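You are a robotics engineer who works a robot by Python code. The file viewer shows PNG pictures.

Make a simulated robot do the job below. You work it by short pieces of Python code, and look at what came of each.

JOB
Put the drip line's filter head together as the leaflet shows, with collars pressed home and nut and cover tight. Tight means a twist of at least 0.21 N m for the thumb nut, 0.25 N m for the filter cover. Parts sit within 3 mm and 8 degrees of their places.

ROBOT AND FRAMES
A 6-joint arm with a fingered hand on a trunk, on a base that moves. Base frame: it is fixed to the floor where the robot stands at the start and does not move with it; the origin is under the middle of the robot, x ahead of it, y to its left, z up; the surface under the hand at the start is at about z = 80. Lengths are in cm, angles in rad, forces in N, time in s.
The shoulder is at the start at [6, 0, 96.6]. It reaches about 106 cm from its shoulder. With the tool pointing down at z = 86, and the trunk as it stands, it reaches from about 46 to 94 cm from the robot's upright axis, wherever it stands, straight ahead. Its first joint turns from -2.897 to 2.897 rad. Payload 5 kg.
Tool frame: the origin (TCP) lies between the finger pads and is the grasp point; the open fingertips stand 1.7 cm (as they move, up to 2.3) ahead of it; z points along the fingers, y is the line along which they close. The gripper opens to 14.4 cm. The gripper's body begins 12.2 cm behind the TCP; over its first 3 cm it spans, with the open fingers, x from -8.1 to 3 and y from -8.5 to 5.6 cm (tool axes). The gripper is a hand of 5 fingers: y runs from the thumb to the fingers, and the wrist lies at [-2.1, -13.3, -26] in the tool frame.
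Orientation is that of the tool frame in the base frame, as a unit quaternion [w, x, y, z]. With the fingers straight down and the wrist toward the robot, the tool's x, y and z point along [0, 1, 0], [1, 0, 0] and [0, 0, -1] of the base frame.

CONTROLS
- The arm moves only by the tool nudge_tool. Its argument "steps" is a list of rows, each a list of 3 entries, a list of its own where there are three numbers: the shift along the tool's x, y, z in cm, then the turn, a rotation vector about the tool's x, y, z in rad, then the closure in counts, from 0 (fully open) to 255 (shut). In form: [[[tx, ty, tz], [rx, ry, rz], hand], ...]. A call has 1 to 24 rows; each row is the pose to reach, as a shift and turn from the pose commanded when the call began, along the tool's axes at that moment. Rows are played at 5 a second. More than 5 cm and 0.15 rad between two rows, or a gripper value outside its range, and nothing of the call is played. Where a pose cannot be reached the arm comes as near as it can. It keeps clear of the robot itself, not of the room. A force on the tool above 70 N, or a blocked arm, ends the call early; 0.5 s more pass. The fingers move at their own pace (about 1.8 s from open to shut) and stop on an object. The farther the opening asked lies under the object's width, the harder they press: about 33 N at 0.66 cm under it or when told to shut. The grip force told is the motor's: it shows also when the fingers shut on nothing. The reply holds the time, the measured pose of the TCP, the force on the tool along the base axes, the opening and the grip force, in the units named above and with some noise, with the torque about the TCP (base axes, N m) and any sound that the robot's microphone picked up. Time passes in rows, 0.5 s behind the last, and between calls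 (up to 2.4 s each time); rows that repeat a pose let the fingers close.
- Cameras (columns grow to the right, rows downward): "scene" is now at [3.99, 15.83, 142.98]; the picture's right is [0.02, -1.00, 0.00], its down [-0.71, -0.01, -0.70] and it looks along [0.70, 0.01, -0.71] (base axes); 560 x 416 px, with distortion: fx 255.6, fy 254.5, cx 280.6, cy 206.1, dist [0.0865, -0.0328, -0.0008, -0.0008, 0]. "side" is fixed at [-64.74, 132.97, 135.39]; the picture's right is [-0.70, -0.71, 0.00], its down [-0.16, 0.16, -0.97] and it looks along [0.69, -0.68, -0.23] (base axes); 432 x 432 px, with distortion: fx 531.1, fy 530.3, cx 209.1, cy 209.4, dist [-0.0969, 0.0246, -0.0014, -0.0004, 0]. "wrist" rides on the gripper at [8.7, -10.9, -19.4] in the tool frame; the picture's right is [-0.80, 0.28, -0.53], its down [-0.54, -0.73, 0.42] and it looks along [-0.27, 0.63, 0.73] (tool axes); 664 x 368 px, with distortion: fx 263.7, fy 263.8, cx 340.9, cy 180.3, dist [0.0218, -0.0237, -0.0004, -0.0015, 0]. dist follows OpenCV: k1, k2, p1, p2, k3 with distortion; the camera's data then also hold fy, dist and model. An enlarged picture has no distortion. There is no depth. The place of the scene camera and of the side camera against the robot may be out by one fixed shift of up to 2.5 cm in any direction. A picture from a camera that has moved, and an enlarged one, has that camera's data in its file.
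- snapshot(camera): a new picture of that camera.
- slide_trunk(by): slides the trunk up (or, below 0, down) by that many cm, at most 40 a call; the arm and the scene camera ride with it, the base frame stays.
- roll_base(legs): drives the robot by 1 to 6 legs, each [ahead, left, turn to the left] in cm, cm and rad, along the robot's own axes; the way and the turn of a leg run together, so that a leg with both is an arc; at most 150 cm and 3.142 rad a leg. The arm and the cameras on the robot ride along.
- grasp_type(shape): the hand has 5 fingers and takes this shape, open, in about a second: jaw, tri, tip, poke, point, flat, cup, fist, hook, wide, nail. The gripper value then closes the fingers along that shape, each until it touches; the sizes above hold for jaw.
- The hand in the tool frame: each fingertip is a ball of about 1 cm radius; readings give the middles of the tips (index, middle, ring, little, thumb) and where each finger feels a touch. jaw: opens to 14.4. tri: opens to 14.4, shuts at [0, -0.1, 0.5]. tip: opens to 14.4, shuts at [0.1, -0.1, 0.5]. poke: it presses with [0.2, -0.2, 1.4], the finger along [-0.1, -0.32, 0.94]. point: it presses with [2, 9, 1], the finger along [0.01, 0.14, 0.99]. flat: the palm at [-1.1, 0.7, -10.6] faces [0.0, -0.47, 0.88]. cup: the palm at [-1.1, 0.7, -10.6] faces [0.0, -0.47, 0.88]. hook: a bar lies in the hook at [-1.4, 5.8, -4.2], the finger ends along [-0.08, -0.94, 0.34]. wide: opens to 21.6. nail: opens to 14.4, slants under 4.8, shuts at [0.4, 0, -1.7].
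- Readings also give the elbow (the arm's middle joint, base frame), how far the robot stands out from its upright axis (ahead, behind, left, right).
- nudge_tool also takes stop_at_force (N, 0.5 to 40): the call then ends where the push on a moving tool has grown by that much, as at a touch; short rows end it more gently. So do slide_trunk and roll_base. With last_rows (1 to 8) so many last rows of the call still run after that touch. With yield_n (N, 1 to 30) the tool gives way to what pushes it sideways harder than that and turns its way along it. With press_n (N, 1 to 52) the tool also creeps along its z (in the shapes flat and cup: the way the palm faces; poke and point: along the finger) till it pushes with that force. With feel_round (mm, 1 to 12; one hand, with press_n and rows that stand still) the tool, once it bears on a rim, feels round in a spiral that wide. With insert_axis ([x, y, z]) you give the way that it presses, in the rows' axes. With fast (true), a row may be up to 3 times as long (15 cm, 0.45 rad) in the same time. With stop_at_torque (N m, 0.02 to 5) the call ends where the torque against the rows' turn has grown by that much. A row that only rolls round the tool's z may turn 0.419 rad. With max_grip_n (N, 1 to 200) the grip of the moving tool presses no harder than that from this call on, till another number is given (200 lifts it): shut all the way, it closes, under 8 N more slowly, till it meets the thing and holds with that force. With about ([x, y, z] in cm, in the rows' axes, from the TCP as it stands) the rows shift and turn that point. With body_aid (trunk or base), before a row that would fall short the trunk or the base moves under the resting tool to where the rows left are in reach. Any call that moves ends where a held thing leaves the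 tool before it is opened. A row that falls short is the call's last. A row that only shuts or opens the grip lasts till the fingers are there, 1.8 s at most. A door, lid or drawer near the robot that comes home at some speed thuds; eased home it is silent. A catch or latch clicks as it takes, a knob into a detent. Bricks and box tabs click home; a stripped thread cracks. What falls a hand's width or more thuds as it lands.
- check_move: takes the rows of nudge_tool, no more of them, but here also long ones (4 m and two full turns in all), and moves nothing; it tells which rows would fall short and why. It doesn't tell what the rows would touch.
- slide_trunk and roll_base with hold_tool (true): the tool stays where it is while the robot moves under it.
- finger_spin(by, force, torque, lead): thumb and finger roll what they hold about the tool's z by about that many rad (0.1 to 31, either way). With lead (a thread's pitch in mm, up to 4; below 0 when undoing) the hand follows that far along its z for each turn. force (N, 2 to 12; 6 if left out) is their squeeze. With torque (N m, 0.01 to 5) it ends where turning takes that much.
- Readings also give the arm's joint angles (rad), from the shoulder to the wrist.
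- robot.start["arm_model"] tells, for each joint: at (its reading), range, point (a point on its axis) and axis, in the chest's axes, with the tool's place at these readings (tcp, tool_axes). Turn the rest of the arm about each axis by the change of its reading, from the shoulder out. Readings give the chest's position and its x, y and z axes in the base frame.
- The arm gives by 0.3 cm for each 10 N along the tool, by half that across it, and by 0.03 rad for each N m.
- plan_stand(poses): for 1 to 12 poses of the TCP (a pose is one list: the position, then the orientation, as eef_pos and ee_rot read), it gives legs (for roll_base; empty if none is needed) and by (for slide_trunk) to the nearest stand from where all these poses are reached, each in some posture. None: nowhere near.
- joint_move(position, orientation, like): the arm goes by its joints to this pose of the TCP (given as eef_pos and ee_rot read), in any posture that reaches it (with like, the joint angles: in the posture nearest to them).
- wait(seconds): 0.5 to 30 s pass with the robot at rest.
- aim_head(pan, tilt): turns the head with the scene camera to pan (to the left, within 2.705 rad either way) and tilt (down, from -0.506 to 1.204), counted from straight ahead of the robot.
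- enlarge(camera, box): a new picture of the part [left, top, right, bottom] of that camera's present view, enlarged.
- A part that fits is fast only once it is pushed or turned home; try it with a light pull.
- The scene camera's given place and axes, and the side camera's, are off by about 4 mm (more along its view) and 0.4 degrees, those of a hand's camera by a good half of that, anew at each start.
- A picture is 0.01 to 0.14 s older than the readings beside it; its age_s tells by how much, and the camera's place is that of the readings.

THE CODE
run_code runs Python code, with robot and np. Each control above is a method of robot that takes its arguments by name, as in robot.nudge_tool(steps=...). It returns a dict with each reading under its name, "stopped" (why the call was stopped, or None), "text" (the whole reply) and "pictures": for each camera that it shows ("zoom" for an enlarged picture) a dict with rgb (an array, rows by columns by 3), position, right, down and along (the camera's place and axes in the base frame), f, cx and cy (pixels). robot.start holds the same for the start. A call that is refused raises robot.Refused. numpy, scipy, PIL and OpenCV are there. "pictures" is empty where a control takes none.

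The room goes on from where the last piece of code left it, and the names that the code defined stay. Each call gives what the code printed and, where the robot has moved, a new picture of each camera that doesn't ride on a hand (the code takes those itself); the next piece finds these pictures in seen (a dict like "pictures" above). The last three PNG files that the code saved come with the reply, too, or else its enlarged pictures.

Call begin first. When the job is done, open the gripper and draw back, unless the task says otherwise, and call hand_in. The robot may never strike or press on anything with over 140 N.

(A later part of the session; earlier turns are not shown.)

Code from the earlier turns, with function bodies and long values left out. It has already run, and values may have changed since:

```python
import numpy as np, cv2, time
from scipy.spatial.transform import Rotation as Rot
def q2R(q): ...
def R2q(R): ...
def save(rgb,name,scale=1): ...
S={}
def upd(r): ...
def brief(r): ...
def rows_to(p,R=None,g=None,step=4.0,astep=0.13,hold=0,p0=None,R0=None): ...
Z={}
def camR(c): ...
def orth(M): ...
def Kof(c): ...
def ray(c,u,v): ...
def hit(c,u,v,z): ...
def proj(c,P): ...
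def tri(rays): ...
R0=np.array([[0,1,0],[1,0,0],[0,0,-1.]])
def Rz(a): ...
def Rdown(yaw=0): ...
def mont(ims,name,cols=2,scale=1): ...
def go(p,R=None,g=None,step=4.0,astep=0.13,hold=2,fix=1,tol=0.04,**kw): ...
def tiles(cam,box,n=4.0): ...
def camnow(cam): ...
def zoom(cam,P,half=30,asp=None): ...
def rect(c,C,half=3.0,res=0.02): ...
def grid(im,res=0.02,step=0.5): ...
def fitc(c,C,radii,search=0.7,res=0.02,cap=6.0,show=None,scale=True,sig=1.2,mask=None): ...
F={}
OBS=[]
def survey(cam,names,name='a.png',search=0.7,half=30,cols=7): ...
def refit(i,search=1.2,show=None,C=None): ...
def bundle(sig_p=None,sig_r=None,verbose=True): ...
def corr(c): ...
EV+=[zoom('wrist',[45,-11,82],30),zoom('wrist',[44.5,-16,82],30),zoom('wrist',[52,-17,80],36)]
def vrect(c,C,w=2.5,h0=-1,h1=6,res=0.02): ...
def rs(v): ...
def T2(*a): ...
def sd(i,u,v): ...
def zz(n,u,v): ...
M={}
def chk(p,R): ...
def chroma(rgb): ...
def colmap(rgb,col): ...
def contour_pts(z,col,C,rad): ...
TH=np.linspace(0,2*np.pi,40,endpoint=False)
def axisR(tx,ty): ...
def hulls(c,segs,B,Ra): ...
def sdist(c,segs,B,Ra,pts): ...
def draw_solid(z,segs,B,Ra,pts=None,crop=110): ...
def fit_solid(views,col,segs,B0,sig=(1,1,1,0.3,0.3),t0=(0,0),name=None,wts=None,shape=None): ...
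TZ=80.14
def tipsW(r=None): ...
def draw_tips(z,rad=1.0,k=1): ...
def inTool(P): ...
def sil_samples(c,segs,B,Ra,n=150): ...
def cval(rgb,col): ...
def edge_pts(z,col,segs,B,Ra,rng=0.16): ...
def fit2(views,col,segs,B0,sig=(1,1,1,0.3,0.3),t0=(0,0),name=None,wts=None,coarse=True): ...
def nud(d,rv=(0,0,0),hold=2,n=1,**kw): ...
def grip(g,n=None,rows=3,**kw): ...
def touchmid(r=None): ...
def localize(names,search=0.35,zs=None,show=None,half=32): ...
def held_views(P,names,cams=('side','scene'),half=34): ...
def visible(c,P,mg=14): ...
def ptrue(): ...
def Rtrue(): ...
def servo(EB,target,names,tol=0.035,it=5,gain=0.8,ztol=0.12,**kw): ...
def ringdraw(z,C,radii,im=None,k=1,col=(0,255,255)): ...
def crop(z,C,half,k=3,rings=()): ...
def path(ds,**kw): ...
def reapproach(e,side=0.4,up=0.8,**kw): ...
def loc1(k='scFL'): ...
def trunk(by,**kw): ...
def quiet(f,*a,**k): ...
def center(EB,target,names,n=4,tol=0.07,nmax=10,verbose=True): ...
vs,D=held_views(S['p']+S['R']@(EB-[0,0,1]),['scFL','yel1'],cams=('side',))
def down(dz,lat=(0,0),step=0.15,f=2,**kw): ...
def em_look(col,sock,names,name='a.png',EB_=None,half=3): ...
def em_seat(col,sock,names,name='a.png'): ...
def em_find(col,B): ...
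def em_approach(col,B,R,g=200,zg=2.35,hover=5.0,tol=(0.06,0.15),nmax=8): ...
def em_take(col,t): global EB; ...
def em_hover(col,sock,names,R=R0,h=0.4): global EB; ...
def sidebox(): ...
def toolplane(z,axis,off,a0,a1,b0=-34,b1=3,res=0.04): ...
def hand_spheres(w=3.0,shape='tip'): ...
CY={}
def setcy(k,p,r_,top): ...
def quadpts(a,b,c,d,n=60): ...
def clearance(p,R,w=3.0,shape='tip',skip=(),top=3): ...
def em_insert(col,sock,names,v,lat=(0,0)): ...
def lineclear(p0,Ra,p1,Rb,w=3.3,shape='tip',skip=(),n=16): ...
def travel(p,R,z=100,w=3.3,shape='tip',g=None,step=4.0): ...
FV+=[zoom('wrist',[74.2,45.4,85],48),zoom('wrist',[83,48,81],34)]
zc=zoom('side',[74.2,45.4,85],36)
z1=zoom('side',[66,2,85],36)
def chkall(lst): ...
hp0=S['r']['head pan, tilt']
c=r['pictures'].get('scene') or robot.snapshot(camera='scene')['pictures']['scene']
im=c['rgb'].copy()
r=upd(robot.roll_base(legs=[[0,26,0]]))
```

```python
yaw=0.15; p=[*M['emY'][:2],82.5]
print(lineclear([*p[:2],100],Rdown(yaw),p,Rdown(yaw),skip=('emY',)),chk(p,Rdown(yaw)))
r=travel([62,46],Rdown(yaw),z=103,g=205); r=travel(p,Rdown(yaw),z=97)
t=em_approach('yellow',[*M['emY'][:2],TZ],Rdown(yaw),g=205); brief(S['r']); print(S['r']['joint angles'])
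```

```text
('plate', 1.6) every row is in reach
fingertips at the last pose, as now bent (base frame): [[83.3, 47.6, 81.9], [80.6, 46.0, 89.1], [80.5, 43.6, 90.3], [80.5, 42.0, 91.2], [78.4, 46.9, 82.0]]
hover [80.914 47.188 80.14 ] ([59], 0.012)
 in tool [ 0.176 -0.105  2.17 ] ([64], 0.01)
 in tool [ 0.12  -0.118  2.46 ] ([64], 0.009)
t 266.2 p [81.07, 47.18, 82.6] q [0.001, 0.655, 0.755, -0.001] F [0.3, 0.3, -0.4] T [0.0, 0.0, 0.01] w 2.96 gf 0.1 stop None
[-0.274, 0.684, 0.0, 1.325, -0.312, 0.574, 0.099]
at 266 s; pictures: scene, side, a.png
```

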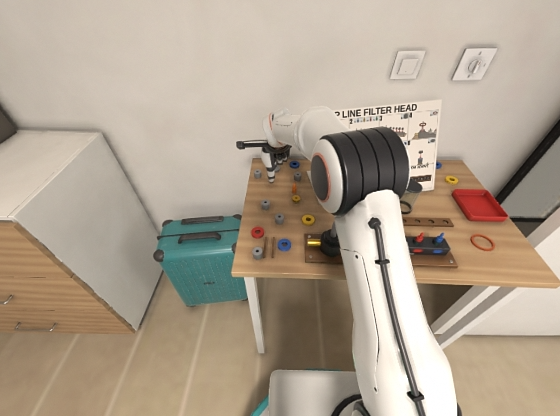

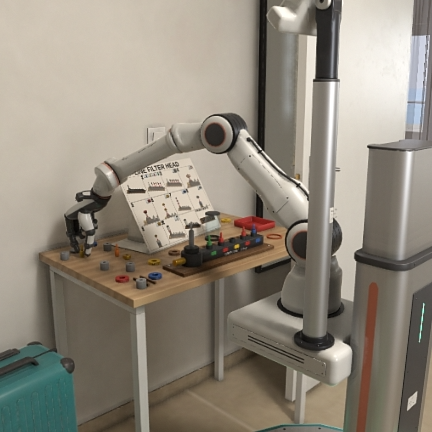

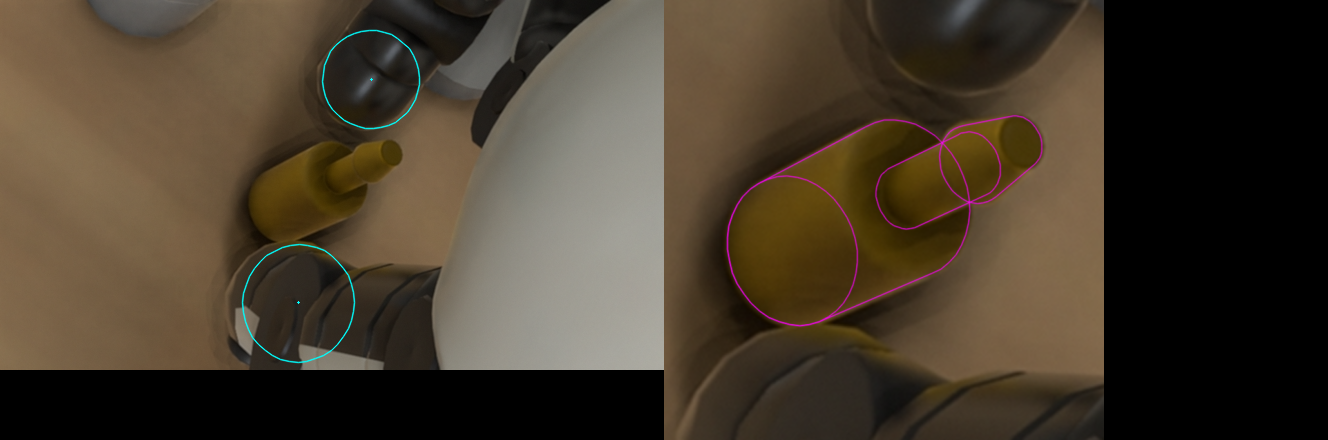

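```python
em_take('yellow',t); CY.pop('emY');CY.pop('emY_t')
r=go([81,47.2,92],fix=0,step=2.5,hold=0); r=travel([62,44],R0,z=100.5) if False else go([62,44,100.5],R0,fix=0)
r=travel(F['s3']['C'],R0,z=100.5)
v,d=em_hover('yellow','s3',['scFL','yel1','scNL','brown'])
if np.linalg.norm(v[:2]-F['s3']['C'][:2])<0.2: em_insert('yellow','s3',['scFL','yel1','scNL','brown'],v,(0,0))
```

```text
grip 1.41 6.4 [[0.03, 0.79, 0.56], None, None, None, [0.1, -0.71, 0.48]]
[[0.09, 0.76, 0.49], None, None, None, [0.12, -0.64, 0.42]]
EB [0.065 0.04  2.46 ] -> [ 0.059 -0.032  2.442] [-0.012 -0.001] ([50, 92], 0.013)
 err [ 0.077 -0.17  -1.158] mean-err [ 0.077 -0.17  -1.158]
 err [-0.038  0.049 -0.01 ] mean-err [-0.038  0.049 -0.01 ]
 err [-0.006  0.046 -0.031] mean-err [-0.003  0.023 -0.015]
 err [ 0.05  -0.338  0.088] mean-err [ 0.017 -0.113  0.029]
 err [0.061 0.002 0.079] mean-err [0.015 0.001 0.02 ]
emitter (array([48.441, 10.437, 86.34 , -0.016, -0.016]), [51, 91], 0.014) rel socket [0.059 0.077 0.393] in tool [0.141 0.112 2.376]
t 282.4 p [48.24, 10.34, 87.92] q [0.002, 0.708, 0.707, 0.001] F [0.6, -0.1, -0.2] T [0.01, 0.01, 0.01] w 1.41 gf 6.0 stop None
emitter (array([48.408, 10.371, 85.497, -0.007, -0.012]), [51, 76], 0.02) rel socket [ 0.025  0.011 -0.45 ] in tool [0.016 0.16  2.414]
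t 283.8 p [48.33, 10.53, 87.31] q [0.002, 0.708, 0.707, 0.001] F [0.4, -0.3, 0.3] T [-0.01, 0.0, -0.03] w 1.41 gf 6.3 stop None
emitter (array([48.465, 10.386, 84.932, -0.011,  0.008]), [50, 65], 0.017) rel socket [ 0.082  0.026 -1.015] in tool [-0.01   0.066  2.446]
emitter (array([48.391, 10.332, 84.787,  0.004,  0.016]), [57, 81, 68], 0.011) rel socket [ 0.008 -0.028 -1.16 ]
at 287 s; pictures: scene, side, a.png, b.png, c.png
```

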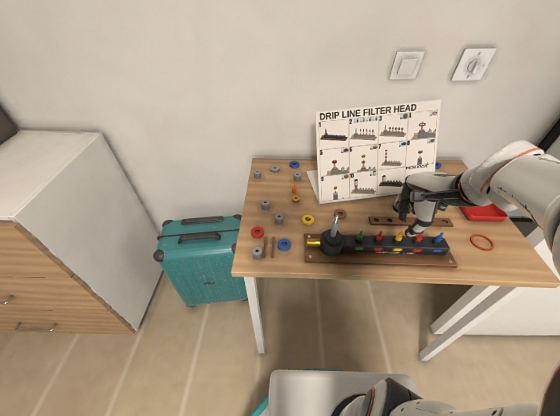

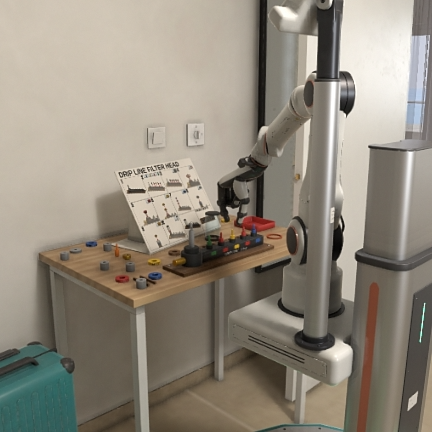

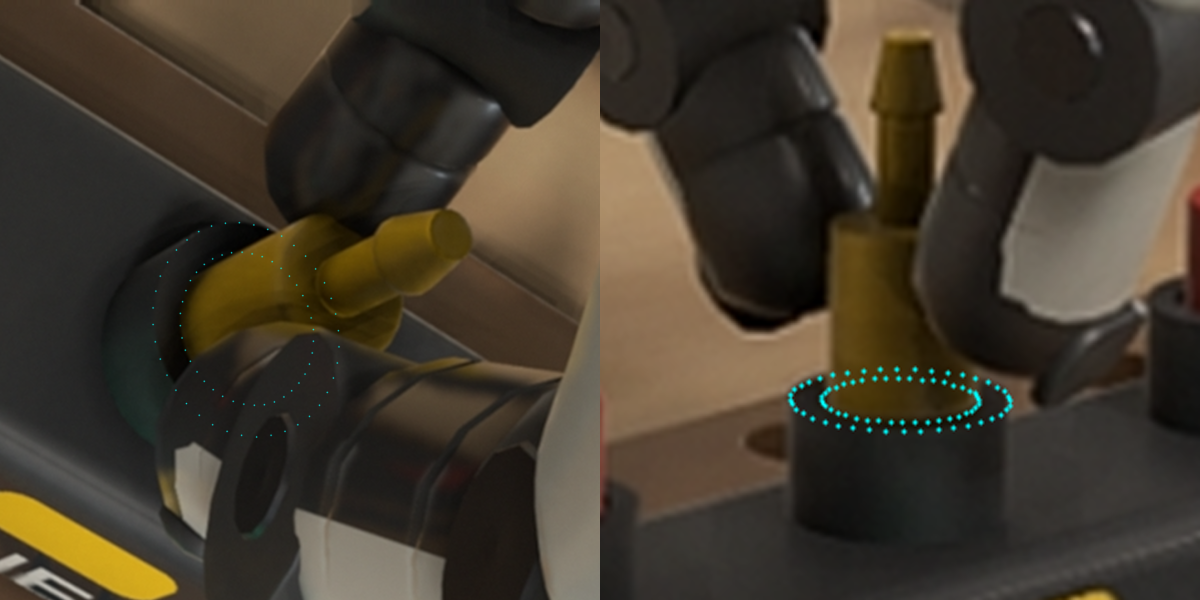

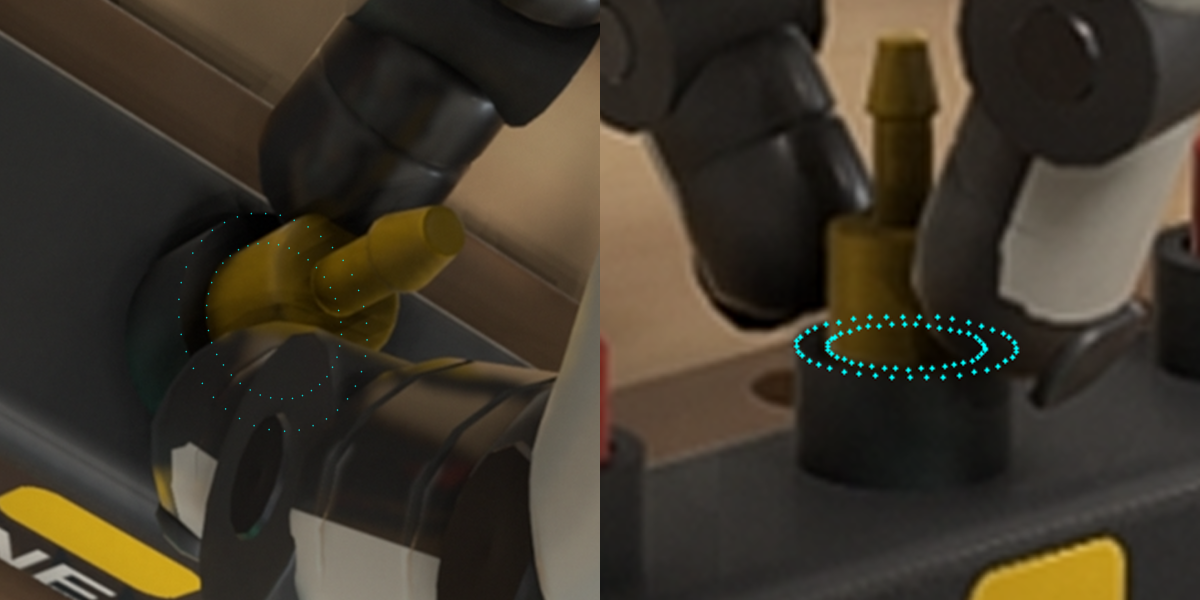

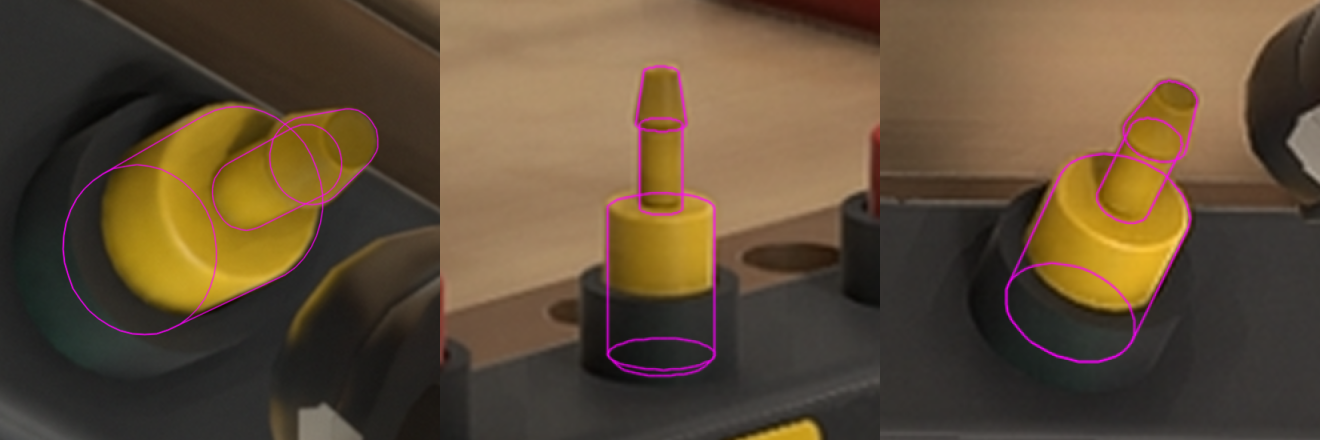

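```python
_hs=hand_spheres
def hand_spheres(w=3.0,shape='tip'):
    H=_hs(w,shape)
    return H
# the two strips near the front collar
wv=zoom('wrist',[48,46,80.5],40) if False else None
cb=corr(Z['b'])
STR=[]
for (u0,v0,u1,v1) in ((302,652,388,431),(396,654,475,434)):
    a=hit(cb,u0/1.8,v0/1.8,80.85); b=hit(cb,u1/1.8,v1/1.8,80.85); print(a,b)
    for i,s_ in enumerate(np.linspace(0,1,16)): setcy('strip_%d_%d'%(len(STR),i),a+(b-a)*s_,0.4,80.9)
    STR.append((a,b))
for k in ('colMid','colMidL','colNear'):
    for yaw in np.arange(-0.9,1.3,0.3): print(k,round(yaw,1),clearance([*F[k]['C'][:2],82.15],Rdown(yaw),4.5,'tri',skip=(k,)))
for k in ('s1','s2','s5'):
    for yaw in (-0.3,0,0.3): print(k,yaw,clearance([*F[k]['C'][:2],87.1],Rdown(yaw),4.3,'tri',skip=(k,k+'e')))
```

```text
[45.374 47.366 80.85 ] [52.437 47.28  80.85 ]
[45.356 44.997 80.85 ] [52.376 44.927 80.85 ]
colMid -0.9 [('red', 1.9), ('yel1', 2.8), ('strip_0_15', 3.6)]
colMid -0.6 [('red', 2.1), ('strip_1_15', 2.9), ('strip_0_15', 3.1)]
colMid -0.3 [('strip_1_15', 2.4), ('strip_1_14', 2.8), ('red', 2.8)]
colMid -0.0 [('colMidL', 1.9), ('strip_1_15', 2.5), ('strip_1_14', 2.9)]
colMid 0.3 [('colMidL', 1.2), ('strip_1_15', 3.1), ('blue1', 3.3)]
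colMid 0.6 [('colMidL', 1.2), ('blue1', 3.7), ('strip_1_15', 4.0)]
colMid 0.9 [('colMidL', 1.0), ('yel1', 3.9), ('red', 4.3)]
colMid 1.2 [('colMidL', 1.4), ('yel1', 3.1), ('red', 3.4)]
colMidL -0.9 [('nut', 4.1), ('colMid', 4.9), ('emO_t', 6.1)]
colMidL -0.6 [('nut', 4.6), ('colMid', 5.1), ('red', 5.5)]
colMidL -0.3 [('colMid', 4.0), ('red', 5.0), ('nut', 5.7)]
colMidL -0.0 [('colMid', 2.8), ('red', 4.9), ('emO_t', 5.8)]
colMidL 0.3 [('colMid', 1.9), ('emO_t', 5.4), ('red', 5.4)]
colMidL 0.6 [('colMid', 1.4), ('emO_t', 6.1), ('red', 6.3)]
colMidL 0.9 [('colMid', 1.6), ('nut', 6.8), ('emO_t', 7.1)]
colMidL 1.2 [('colMid', 2.4), ('nut', 5.8), ('emO_t', 7.9)]
colNear -0.9 [('strip_0_7', -0.3), ('strip_0_8', -0.3), ('strip_0_9', -0.3)]
colNear -0.6 [('strip_0_6', -0.3), ('strip_0_5', -0.2), ('strip_0_7', -0.2)]
colNear -0.3 [('strip_0_7', -0.3), ('strip_0_8', -0.3), ('strip_0_9', -0.3)]
colNear -0.0 [('strip_0_9', -0.2), ('strip_0_8', -0.2), ('strip_0_10', -0.1)]
colNear 0.3 [('strip_0_9', 0.6), ('strip_0_10', 0.7), ('strip_0_8', 0.7)]
colNear 0.6 [('strip_0_0', 0.7), ('strip_0_1', 1.1), ('red', 1.6)]
colNear 0.9 [('strip_0_0', 0.2), ('strip_0_1', 0.6), ('strip_1_0', 0.9)]
colNear 1.2 [('strip_0_0', -0.0), ('strip_1_0', 0.1), ('strip_0_1', 0.2)]
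s1 -0.3 [('mani', 0.9), ('s2', 1.6), ('s2e', 2.3)]
s1 0 [('mani', 1.1), ('s2', 2.6), ('s2e', 2.7)]
s1 0.3 [('mani', 1.0), ('shoulder', 2.1), ('s2', 2.6)]
s2 -0.3 [('mani', 0.9), ('s3', 1.6), ('s3e', 2.3)]
s2 0 [('mani', 1.1), ('s3', 2.6), ('s3e', 2.7)]
s2 0.3 [('mani', 0.9), ('s1', 1.8), ('s3', 2.6)]
s5 -0.3 [('mani', 0.8), ('s4', 2.7), ('s4e', 3.8)]
s5 0 [('mani', 1.0), ('s4', 2.8), ('s4e', 3.8)]
s5 0.3 [('mani', 0.8), ('s4', 1.8), ('s4e', 2.8)]
at 287 s; pictures: none, as the robot has not moved
```

```python
def rd_find(k,C,search=0.5,half=44,show=None):
    z=zoom('wrist',C,half); P,s_,sc_=fitc(z,C,F[k]['radii'],search=search,scale=False,show=show); return P,sc_,z
def rd_approach(k,R,g,GPt,hover=5.0,tol=0.1,nmax=5,f=4,axis=None):
    """GPt: where the centre of the top face should be, in the tool frame"""
    C=F[k]['C']; GPt=np.array(GPt,float); tp=C-R@GPt; up=np.array([0,0,1.]) if axis is None else np.array(axis,float)
    r=go(tp+up*hover,R,g=g,fix=0,step=2.5)
    P,sc_,z=rd_find(k,C,0.6); print('hover',P,P-C,round(sc_,2))
    if np.linalg.norm(P-C)>0.5 or sc_<0.7: mont([z],'a.png',1); print('unsure'); return None
    r=go((P+C)/2-R@GPt,R,fix=0,step=1.2,stop_at_force=f)
    if r['stopped']: mont([zoom('wrist',C,50),zoom('side',C,36)],'a.png',2); return None
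    cmd=np.zeros(3); bs=[]
    for i in range(nmax+1):
        show=[]; P,sc_,z=rd_find(k,C,0.45,show=show); t=inTool(P); e=S['R']@(t-GPt); print(' in tool',t,round(sc_,2))
        if (np.abs(t-GPt)[:2].max()<tol and abs(t[2]-GPt[2])<0.15) or i==nmax: break
        bs.append(e+cmd); d=np.mean(bs,0)-cmd; r=path([d+[0,0,0.25],d,d],stop_at_force=f); cmd+=d
    mont([draw_tips(dict(z,rgb=ringdraw(z,P,F[k]['radii']))),zoom('side',C,36)],'a.png',2)
    return t
r=travel([58,40],Rdown(-0.3),z=100.5)
r=upd(robot.grasp_type(shape='tri')); r=grip(178); print(r['gripper_width'],r['fingertips'])
GC=[-0.02,0.0,-0.2]
t=rd_approach('colMid',Rdown(-0.3),178,GC); brief(S['r'])
```

```text
4.15 [[1.19, 3.16, 0.64], [-1.38, 3.23, 0.58], [-3.48, -1.03, -7.98], [-5.08, -1.21, -8.85], [0.03, -3.28, 0.56]]
hover [59.614 43.523 82.374] [0.04  0.081 0.   ] 1.32
 in tool [-0.064  0.042 -0.254] 1.31
t 299.2 p [59.57, 43.44, 82.12] q [0.003, 0.805, 0.593, 0.001] F [0.1, 0.3, -0.4] T [0.03, 0.04, 0.0] w 4.18 gf 0.0 stop None
at 299 s; pictures: scene, side, a.png
```

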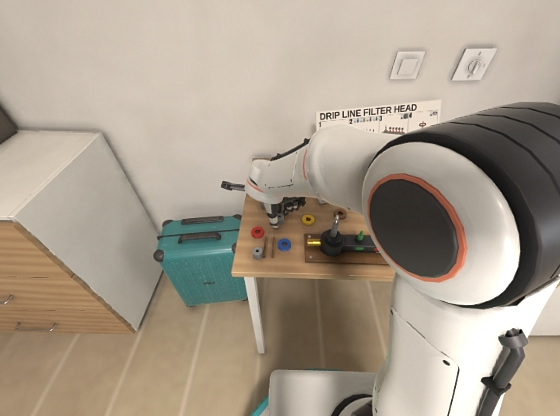

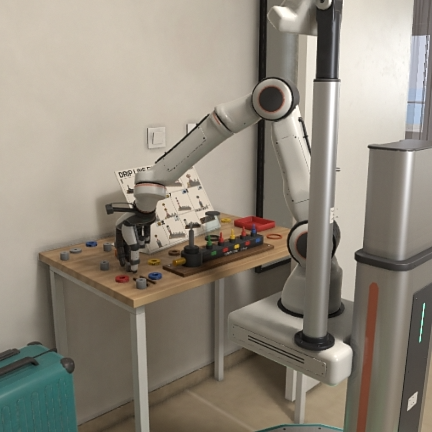

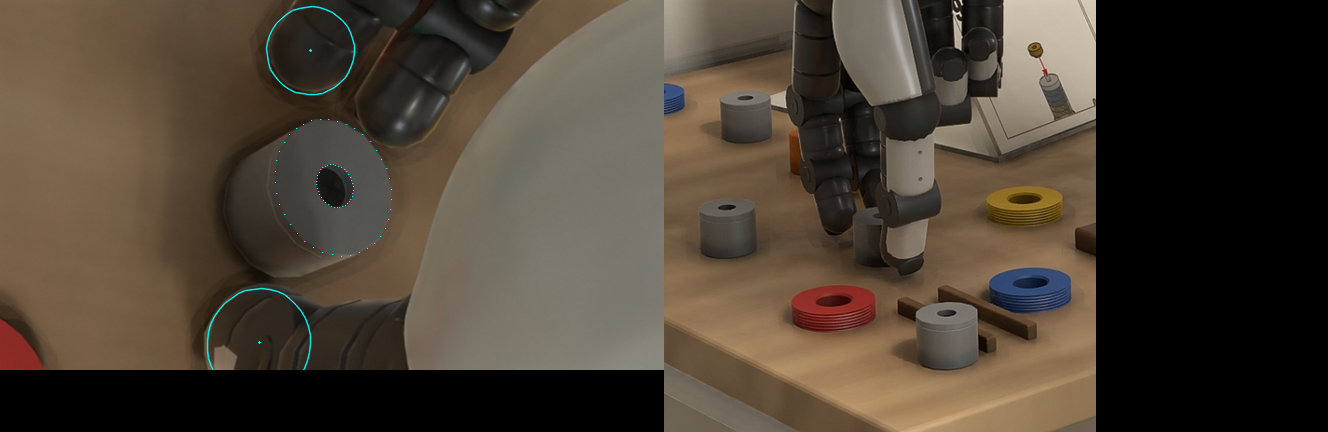

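```python
def held_top(k,t,search=0.4,half=40,show=None):
    """centre of the held part's top face in the tool frame (its height taken from t)"""
    C=S['p']+S['R']@np.array(t); z=zoom('wrist',C,half); P,s_,sc_=fitc(z,C,F[k]['radii'],search=search,scale=False,show=show)
    return inTool(P),sc_,z,P
r=grip(255,8,rows=5); print(r['gripper_width'],r['grasp_force'],r.get('touch'),r['fingertips'])
t1,sc_,z,P=held_top('colMid',t); print(t1,sc_)
r=nud([0,0,3],n=4); CY.pop('colMid')
t2,sc_,z2,P2=held_top('colMid',t1); print(t2,sc_,r.get('touch'))
mont([dict(rgb=ringdraw(z,P,[.45,1.43])),dict(rgb=ringdraw(z2,P2,[.45,1.43])),zoom('side',S['p'],36),zoom('scene',S['p'],35)],'a.png',2)
```

```text
1.81 6.1 [[0.88, 1.32, 0.58], [-0.87, 1.17, 0.59], None, None, [0.09, -1.27, 0.51]] [[1.2, 2.01, 0.6], [-1.15, 1.89, 0.65], [-3.48, -0.92, -8.87], [-5.14, -0.91, -9.77], [0.01, -2.23, 0.53]]
[-0.042  0.094 -0.254] 1.2430367629042638
[ 0.005  0.179 -0.253] 1.3428357118527383 [[0.89, 1.24, 0.6], [-0.81, 1.2, 0.61], None, None, [0.24, -1.31, 0.46]]
at 303 s; pictures: scene, side, a.png
```

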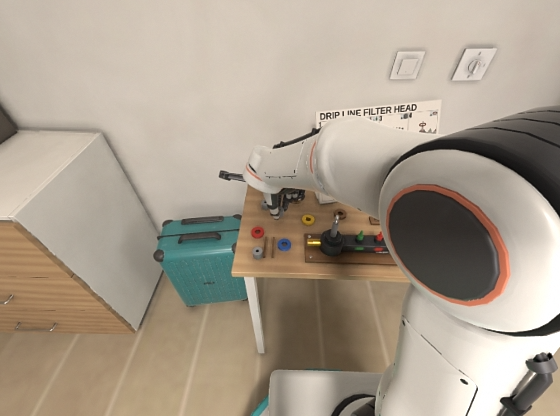

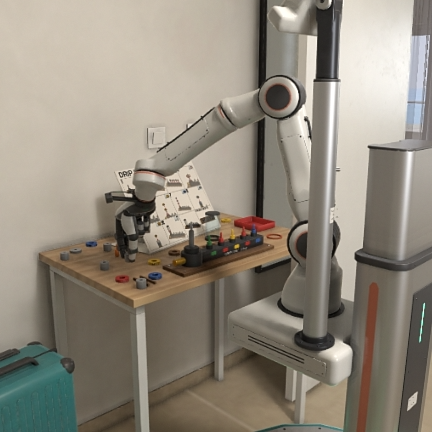

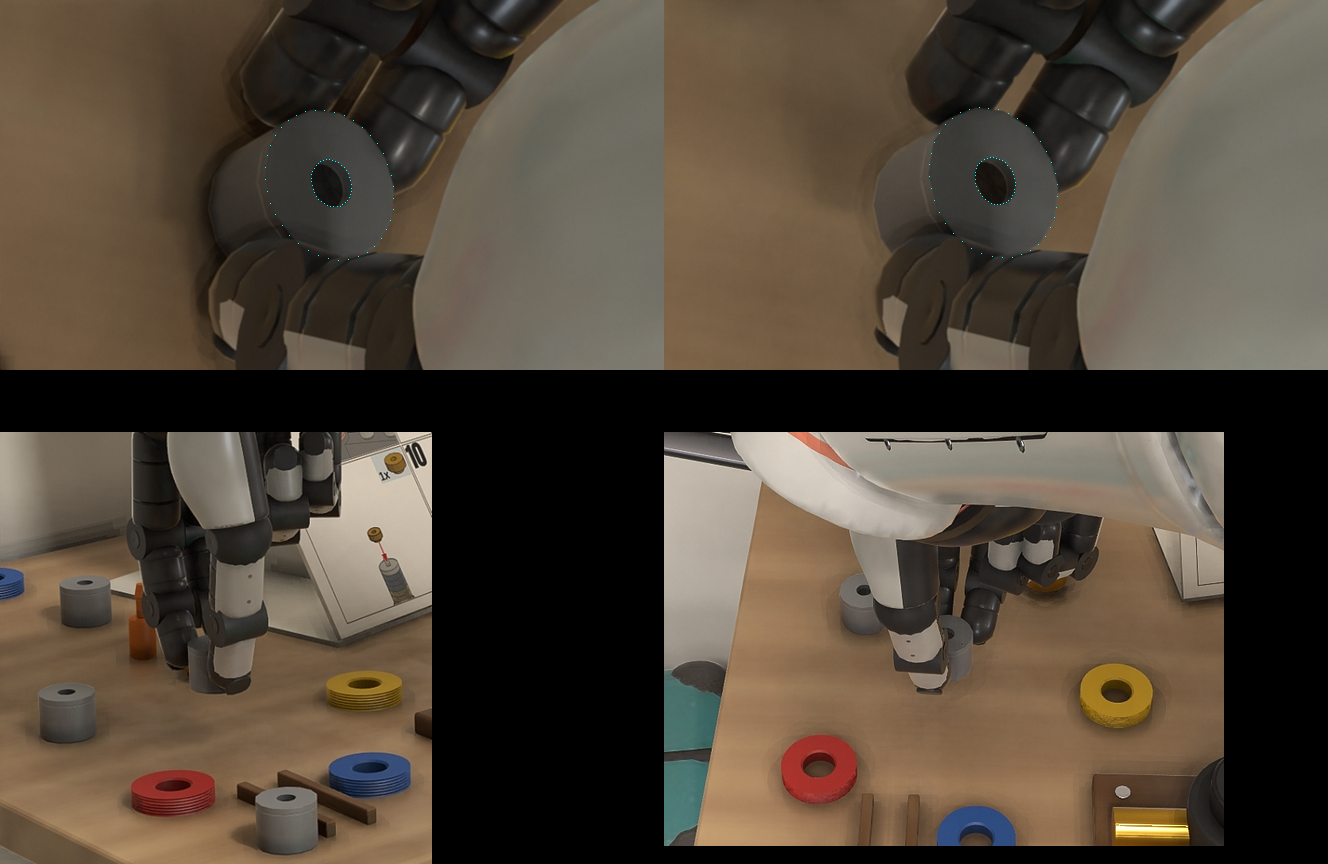

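```python
LOCF=['scFL','scNL','yel1','brown']
def col_look(k,sock,name='a.png',names=None):
    global CT
    names=names or LOCF
    t,sc_,z,P=held_top(k,CT,search=0.3); quiet(localize,names); z['D']=S['D']
    top=ptrue()+Rtrue()@t; print('top',top,'rel',top-F[sock]['C'],'in tool',t,round(sc_,2),'F',S['r'].get('mean force') or S['r']['ft_force'])
    zs_=zoom('side',top,36); zc=zoom('scene',top,35)
    rings=[(F[sock]['C'],[1.1]),(top,[.45,1.43]),(top-[0,0,2.28],[1.43])]
    mont([crop(q,top-[0,0,1],3.2,rings=rings) for q in (z,zs_,zc)],name,3,0.8)
    return top,t
def col_hover(k,sock,R=R0):
    global CT
    C=F[sock]['C']
    r=travel(C-R@CT,R,z=100.5,shape='tri')
    r=go([*(C-R@CT)[:2],91.9+CT[2]],R,fix=0,step=2.5)
    t,sc_,z,P=held_top(k,CT); print('CT',CT,'->',t,sc_); CT=t
    quiet(localize,LOCF); e=np.array([*C[:2],91.9])-(ptrue()+Rtrue()@CT); print('e',e)
    r=down(2.1-e[2]*0.5,e[:2]*0.5,step=0.4,f=2)
    if r['stopped']: return col_look(k,sock)
    e,d=center(CT,[*C[:2],89.75],LOCF,tol=0.15,n=4)
    return col_look(k,sock)
CT=t2.copy()
top,t=col_hover('colMid','s1')
```

```text
CT [ 0.005  0.179 -0.253] -> [-0.182  0.174 -0.253] 1.242822428045889
e [-0.02   0.03   0.115]
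 err [-0.148  0.282 -0.001] mean-err [-0.148  0.282 -0.001]
 err [ 0.022 -0.212  0.036] mean-err [ 0.011 -0.106  0.018]
 err [-0.132 -0.026  0.063] mean-err [-0.044 -0.009  0.021]
 err [-0.093  0.004 -0.207] mean-err [-0.023  0.001 -0.052]
top [48.348 20.96  89.957] rel [-0.193  0.194  4.028] in tool [ 0.017 -0.112 -0.252] 1.28 F [-1.5, 0.5, 0.0]
at 313 s; pictures: scene, side, a.png
```

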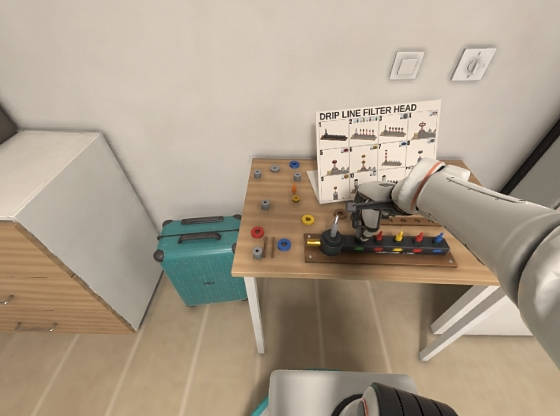

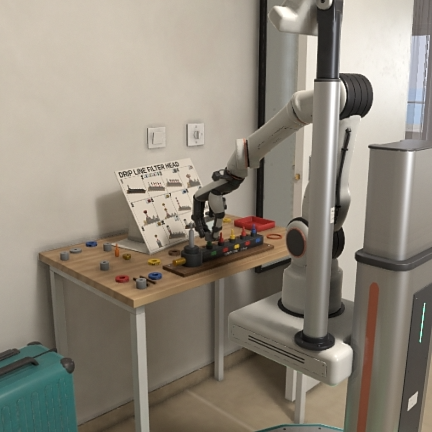

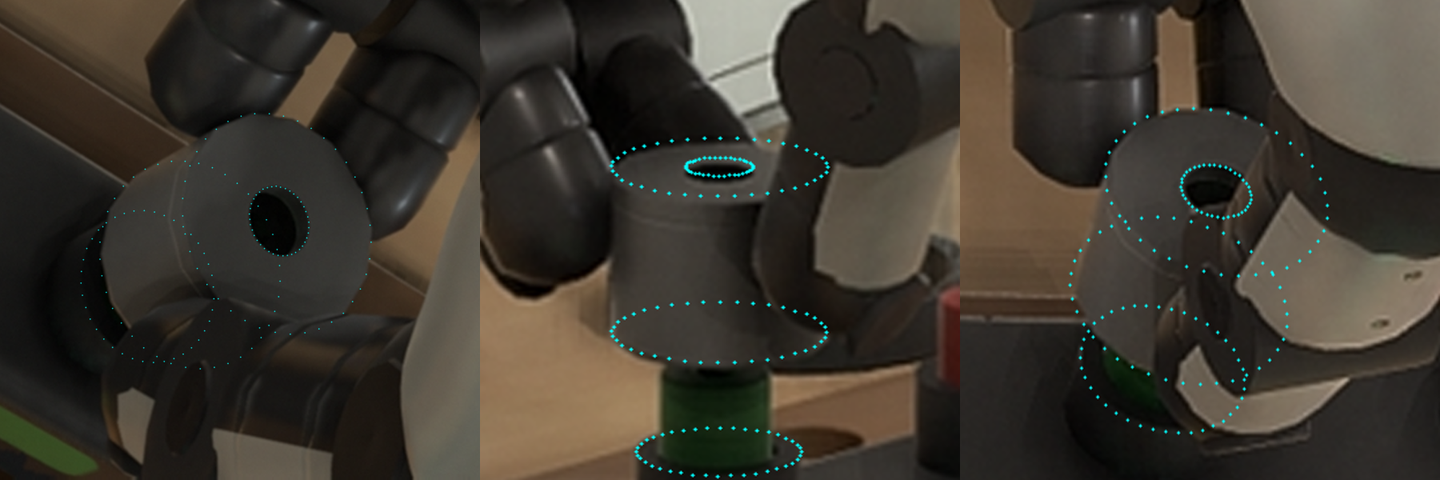

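```python
seen_t=set()
for q in [o['z'] for o in OBS if o['z']['cam']=='wrist']+FV+[z,z2]:
    if q['t'] in seen_t: continue
    seen_t.add(q['t']); print(q['t'],q['tR'].T@(np.array(q['position'])-q['tp']),q['tR'].T@np.array(q['along']),q['tR'].T@np.array(q['right']))
```

```text
22.6 [  8.824 -11.075 -19.465] [-0.267  0.626  0.732] [-0.797  0.284 -0.533]
24.7 [  8.792 -10.899 -19.38 ] [-0.268  0.628  0.731] [-0.797  0.281 -0.534]
26.9 [  8.662 -10.977 -19.394] [-0.268  0.628  0.731] [-0.797  0.282 -0.535]
29.8 [  8.613 -10.978 -19.47 ] [-0.267  0.628  0.731] [-0.796  0.284 -0.535]
33.5 [  8.514 -11.015 -19.503] [-0.267  0.627  0.732] [-0.797  0.283 -0.533]
37.1 [  8.844 -10.858 -19.457] [-0.269  0.627  0.731] [-0.796  0.283 -0.535]
39.1 [  8.621 -10.831 -19.459] [-0.267  0.626  0.732] [-0.796  0.286 -0.534]
213.3 [  8.57  -11.03  -19.432] [-0.266  0.626  0.732] [-0.797  0.284 -0.533]
214.8 [  8.684 -10.935 -19.378] [-0.27   0.628  0.73 ] [-0.796  0.281 -0.536]
301.3 [  8.705 -10.88  -19.423] [-0.269  0.625  0.733] [-0.797  0.283 -0.534]
303.0 [  8.691 -10.823 -19.402] [-0.269  0.626  0.732] [-0.796  0.284 -0.535]
at 313 s; pictures: none, as the robot has not moved
```

```python
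seen_t={}
for q in [o['z'] for o in OBS if o['z']['cam']=='wrist']+FV+[z,z2,zc,vs[0]]+EV:
    if q.get('cam')=='wrist': seen_t[q['t']]=q
C0=np.mean([q['tR'].T@(np.array(q['position'])-q['tp']) for q in seen_t.values()],0); print(C0,len(seen_t))
C0=(C0+np.array([8.7,-10.92,-19.42]))/2
RCT=orth(np.mean([q['tR'].T@orth(camR(q)) for q in seen_t.values()],0))
def toolcam(c=None):
    c=c or camnow('wrist'); R=orth(camR(c))@RCT.T; return np.array(c['position'])-R@C0,R
_zoom_old=zoom
def zoom(cam,P,half=30,asp=None):
    z=_zoom_old(cam,P,half,asp)
    if cam=='wrist': z['tp'],z['tR']=toolcam(z)
    return z
def inTool(P): p,R=toolcam(); return R.T@(np.array(P)-p)
def fromTool(t): p,R=toolcam(); return p+R@np.array(t)
def ptrue(): return toolcam()[0]+S['D'][:3]
def Rtrue(): return Rot.from_rotvec(S['D'][3:]).as_matrix()@toolcam()[1]
def held_top(k,t,search=0.4,half=40,show=None):
    C=fromTool(t); z=zoom('wrist',C,half); P,s_,sc_=fitc(z,C,F[k]['radii'],search=search,scale=False,show=show)
    return inTool(P),sc_,z,P
def tipsW(r=None):
    r=r or S['r']; p,R=toolcam(); return p+np.array(r['fingertips'])@R.T
for i in range(3):
    t,sc_,z,P=held_top('colMid',CT); quiet(localize,LOCF); print(t,ptrue(),ptrue()-S['p'])
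    if i<2: path([[0,0,0.3],[0,0,0],[0,0,0]])
CT=t
e,d=center(CT,[*F['s1']['C'][:2],89.75],LOCF,tol=0.1,n=4)
top,t=col_look('colMid','s1')
```

```text
[  8.685 -10.932 -19.431] 12
[-0.035  0.056 -0.253] [48.344 20.945 89.601] [-0.066  0.015 -0.029]
[-0.035  0.056 -0.253] [48.344 20.902 89.583] [-0.066  0.012 -0.027]
[-0.034  0.056 -0.252] [48.393 20.849 89.572] [-0.007  0.009 -0.028]
 err [ 0.091 -0.05  -0.074] mean-err [ 0.091 -0.05  -0.074]
 err [ 0.093 -0.031 -0.038] mean-err [ 0.047 -0.015 -0.019]
 err [-0.014 -0.093 -0.026] mean-err [-0.005 -0.031 -0.009]
 err [-0.06  -0.057  0.022] mean-err [-0.015 -0.014  0.005]
top [48.607 20.821 89.729] rel [0.065 0.056 3.8  ] in tool [-0.035  0.061 -0.252] 1.35 F [-0.1, 1.2, 0.6]
at 317 s; pictures: scene, side, a.png
```

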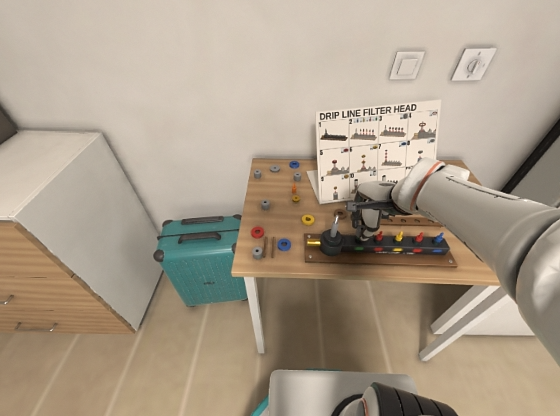

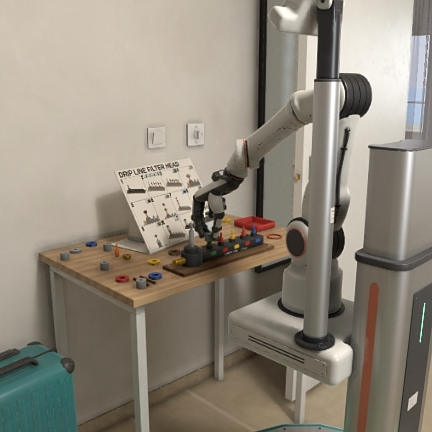

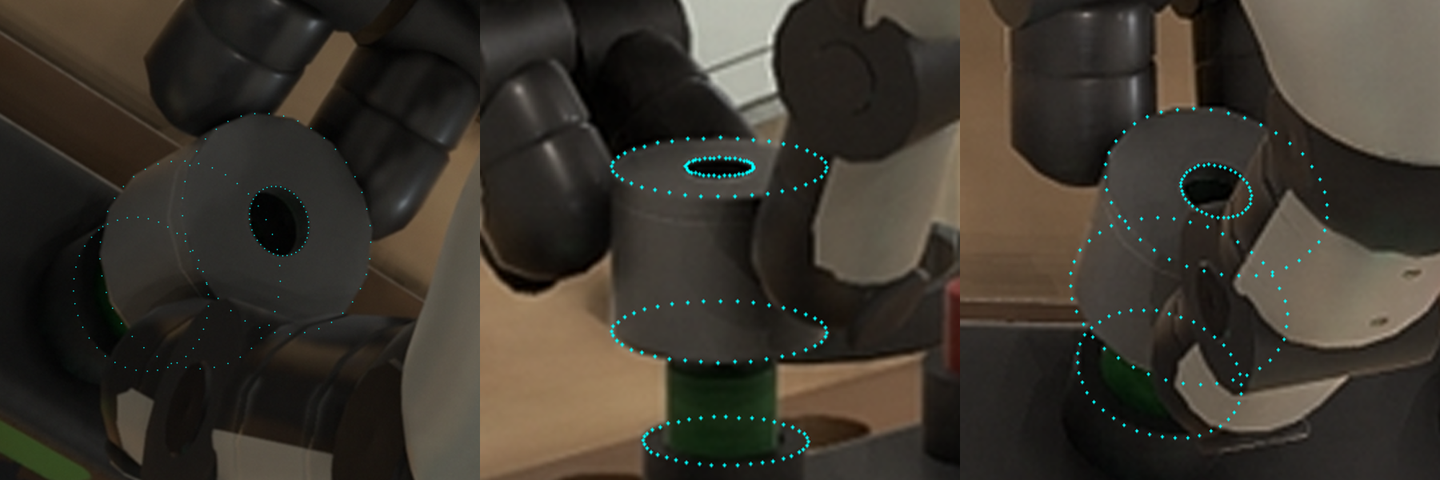

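```python
r=down(1.3,d[:2],f=2); brief(r)
top,t=col_look('colMid','s1')
```

```text
t 319.6 p [48.46, 20.8, 88.17] q [-0.001, 0.706, 0.708, -0.001] F [-0.7, -0.3, 1.4] T [0.02, -0.02, 0.0] w 1.72 gf 8.1 stop None
top [48.545 20.775 88.399] rel [0.004 0.01  2.471] in tool [ 0.002  0.074 -0.252] 1.15 F [-0.64, -0.1, 0.39]
at 320 s; pictures: scene, side, a.png
```

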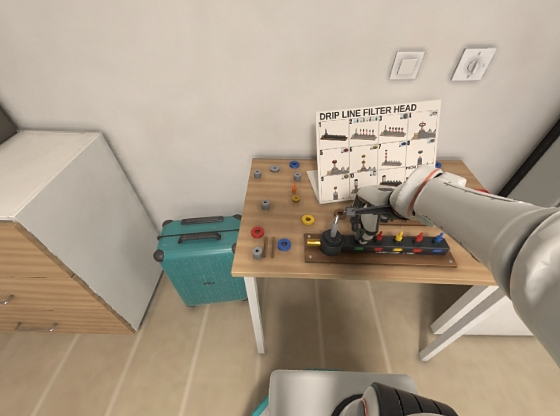

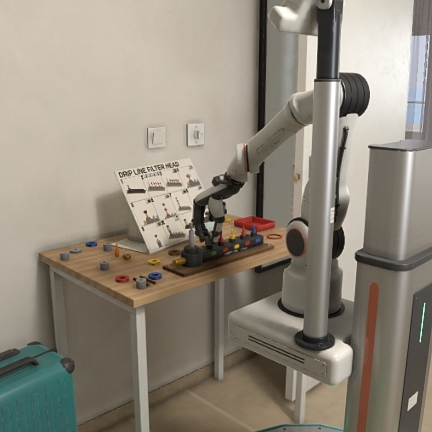

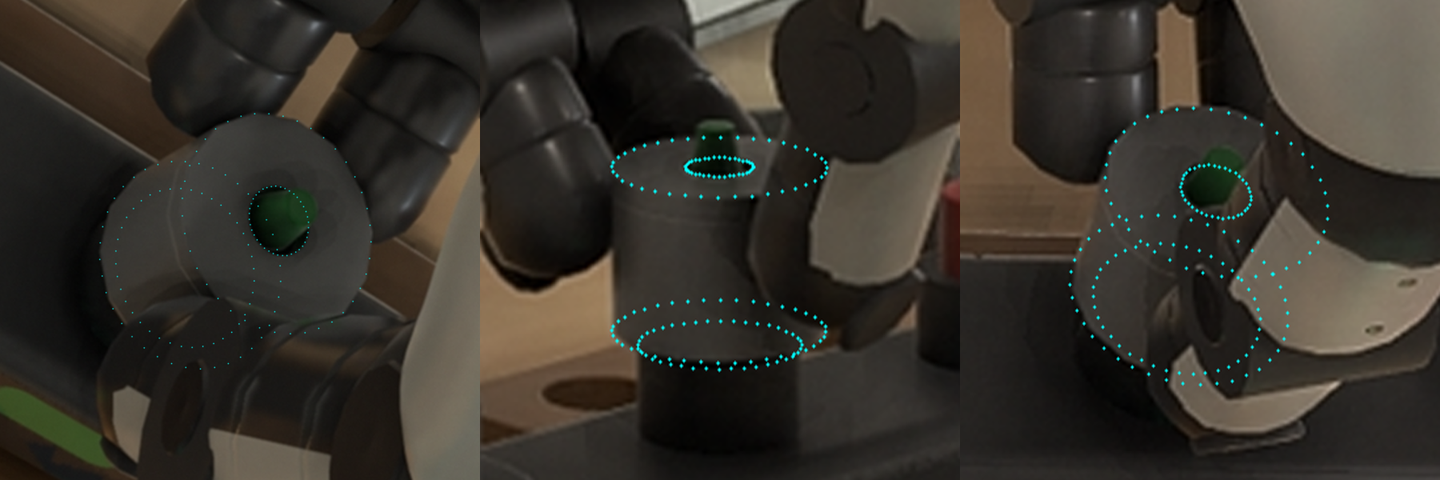

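```python
r=down(1.3,(0,0),f=4,step=0.1); print(r['text'])
top,t=col_look('colMid','s1')
```

```text
STOPPED stopped in row 15: the force on the tool changed by as much as was asked; the commanded pose now lies on the row's line, as far along as the tool got
time: 323.1
eef_pos: [48.56, 20.85, 87.14]
ee_rot: [0.0, 0.706, 0.708, -0.002]
ft_force: [-0.8, 0.0, 2.4]
mean force: [-0.43, 1.04, 3.77]
ft_torque: [0.01, 0.02, -0.02]
gripper_width: 1.78
grasp_force: 7.7
shape: tri
fingertips: [[1.2, 1.86, 0.53], [-1.29, 1.8, 0.51], [-3.49, -0.58, -9.3], [-5.23, -0.77, -10.0], [-0.05, -2.19, 0.58]]
touch: [[0.8, 1.24, 0.54], [-0.91, 1.11, 0.53], -, -, [0.09, -1.42, 0.5]]
joint angles: [0.244, -0.284, 0.0, 2.445, 0.302, 0.442, -0.702]
elbow: [-0.03, 27.73, 132.52]
joints allow a turn about the tool's z of: [0.0, 0.0]
trunk travel left (down, up): [-38.6, 20.4]
robot x, y, heading: [0.08, 26.17, -0.006]
stands out: [56.0, 31.9, 31.9, 31.9]
chest position: [0.16, 26.13, 97.72]
chest axes: [[1.0, -0.0047, -0.0001], [0.0047, 1.0, -0.0003], [0.0001, 0.0003, 1.0]]
head pan, tilt: [0.017, 0.791]
heard: snap
stopped in row 15: the force on the tool changed by as much as was asked; the commanded pose now lies on the row's line, as far along as the tool got
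top [48.56  20.758 87.414] rel [ 0.018 -0.007  1.486] in tool [-0.075  0.049 -0.252] 1.24 F [-0.43, 1.04, 3.77]
at 323 s; pictures: scene, side, a.png
```

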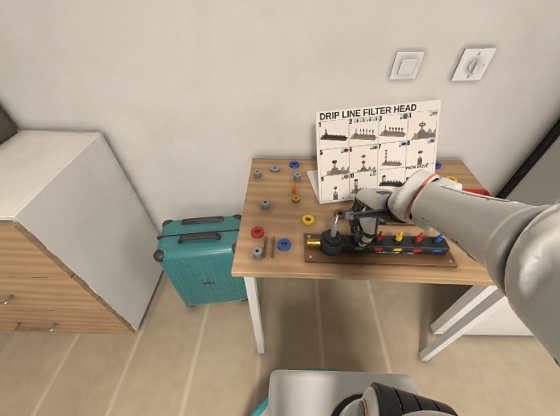

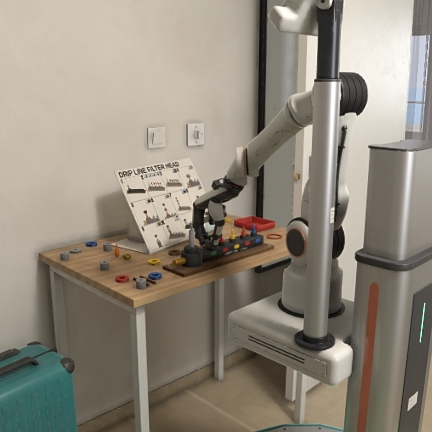

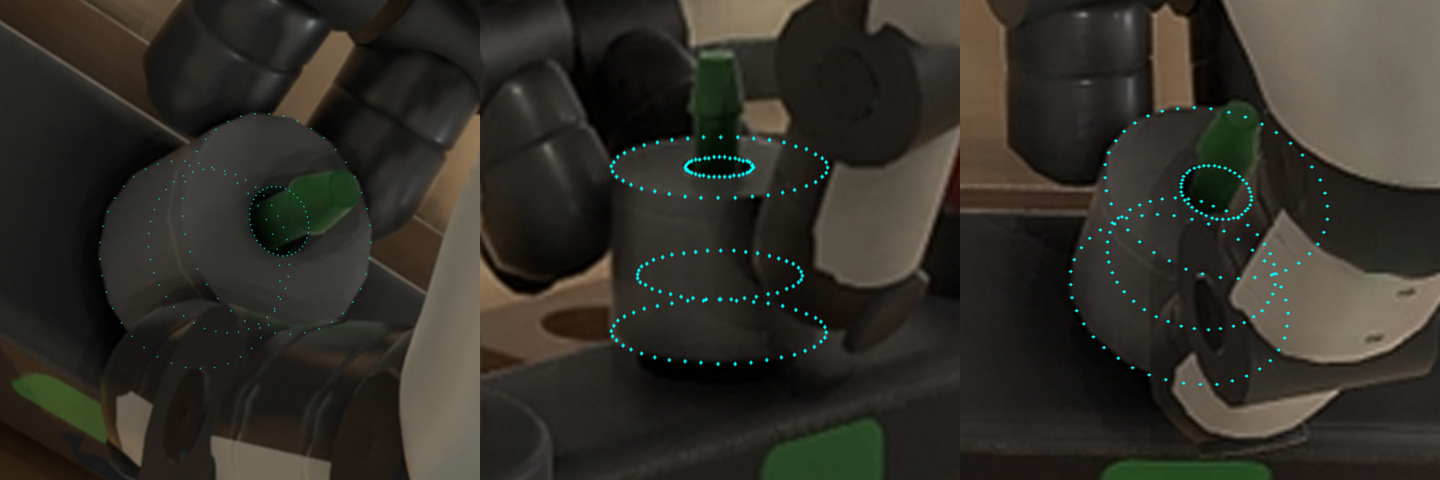

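```python
def heard(r):
    return [l for l in r['text'].split('\n') if l.startswith('heard')]
r=grip(255,22,rows=3); print(r['grasp_force'],r['gripper_width'],r.get('mean force'),heard(r))
r=down(0.7,f=12,step=0.07); print(r['eef_pos'],r.get('mean force'),r['ft_force'],heard(r))
r=upd(robot.wait(seconds=0.6)); print(r['eef_pos'],r.get('mean force'),heard(r))
top,t=col_look('colMid','s1')
```

```text
22.5 1.8 [-1.01, -1.24, 1.46] []
STOPPED stopped in row 9: the force on the tool changed by as much as was asked; the commanded pose now lies on the row's line, as far along as the tool got
[48.56, 20.87, 87.16] None [-2.8, -0.8, 2.9] []
[48.55, 20.86, 87.15] [-2.33, -1.29, 2.39] []
top [48.594 20.734 87.322] rel [ 0.053 -0.031  1.393] in tool [-0.035  0.096 -0.252] 1.16 F [-2.33, -1.29, 2.39]
at 327 s; pictures: scene, side, a.png
```

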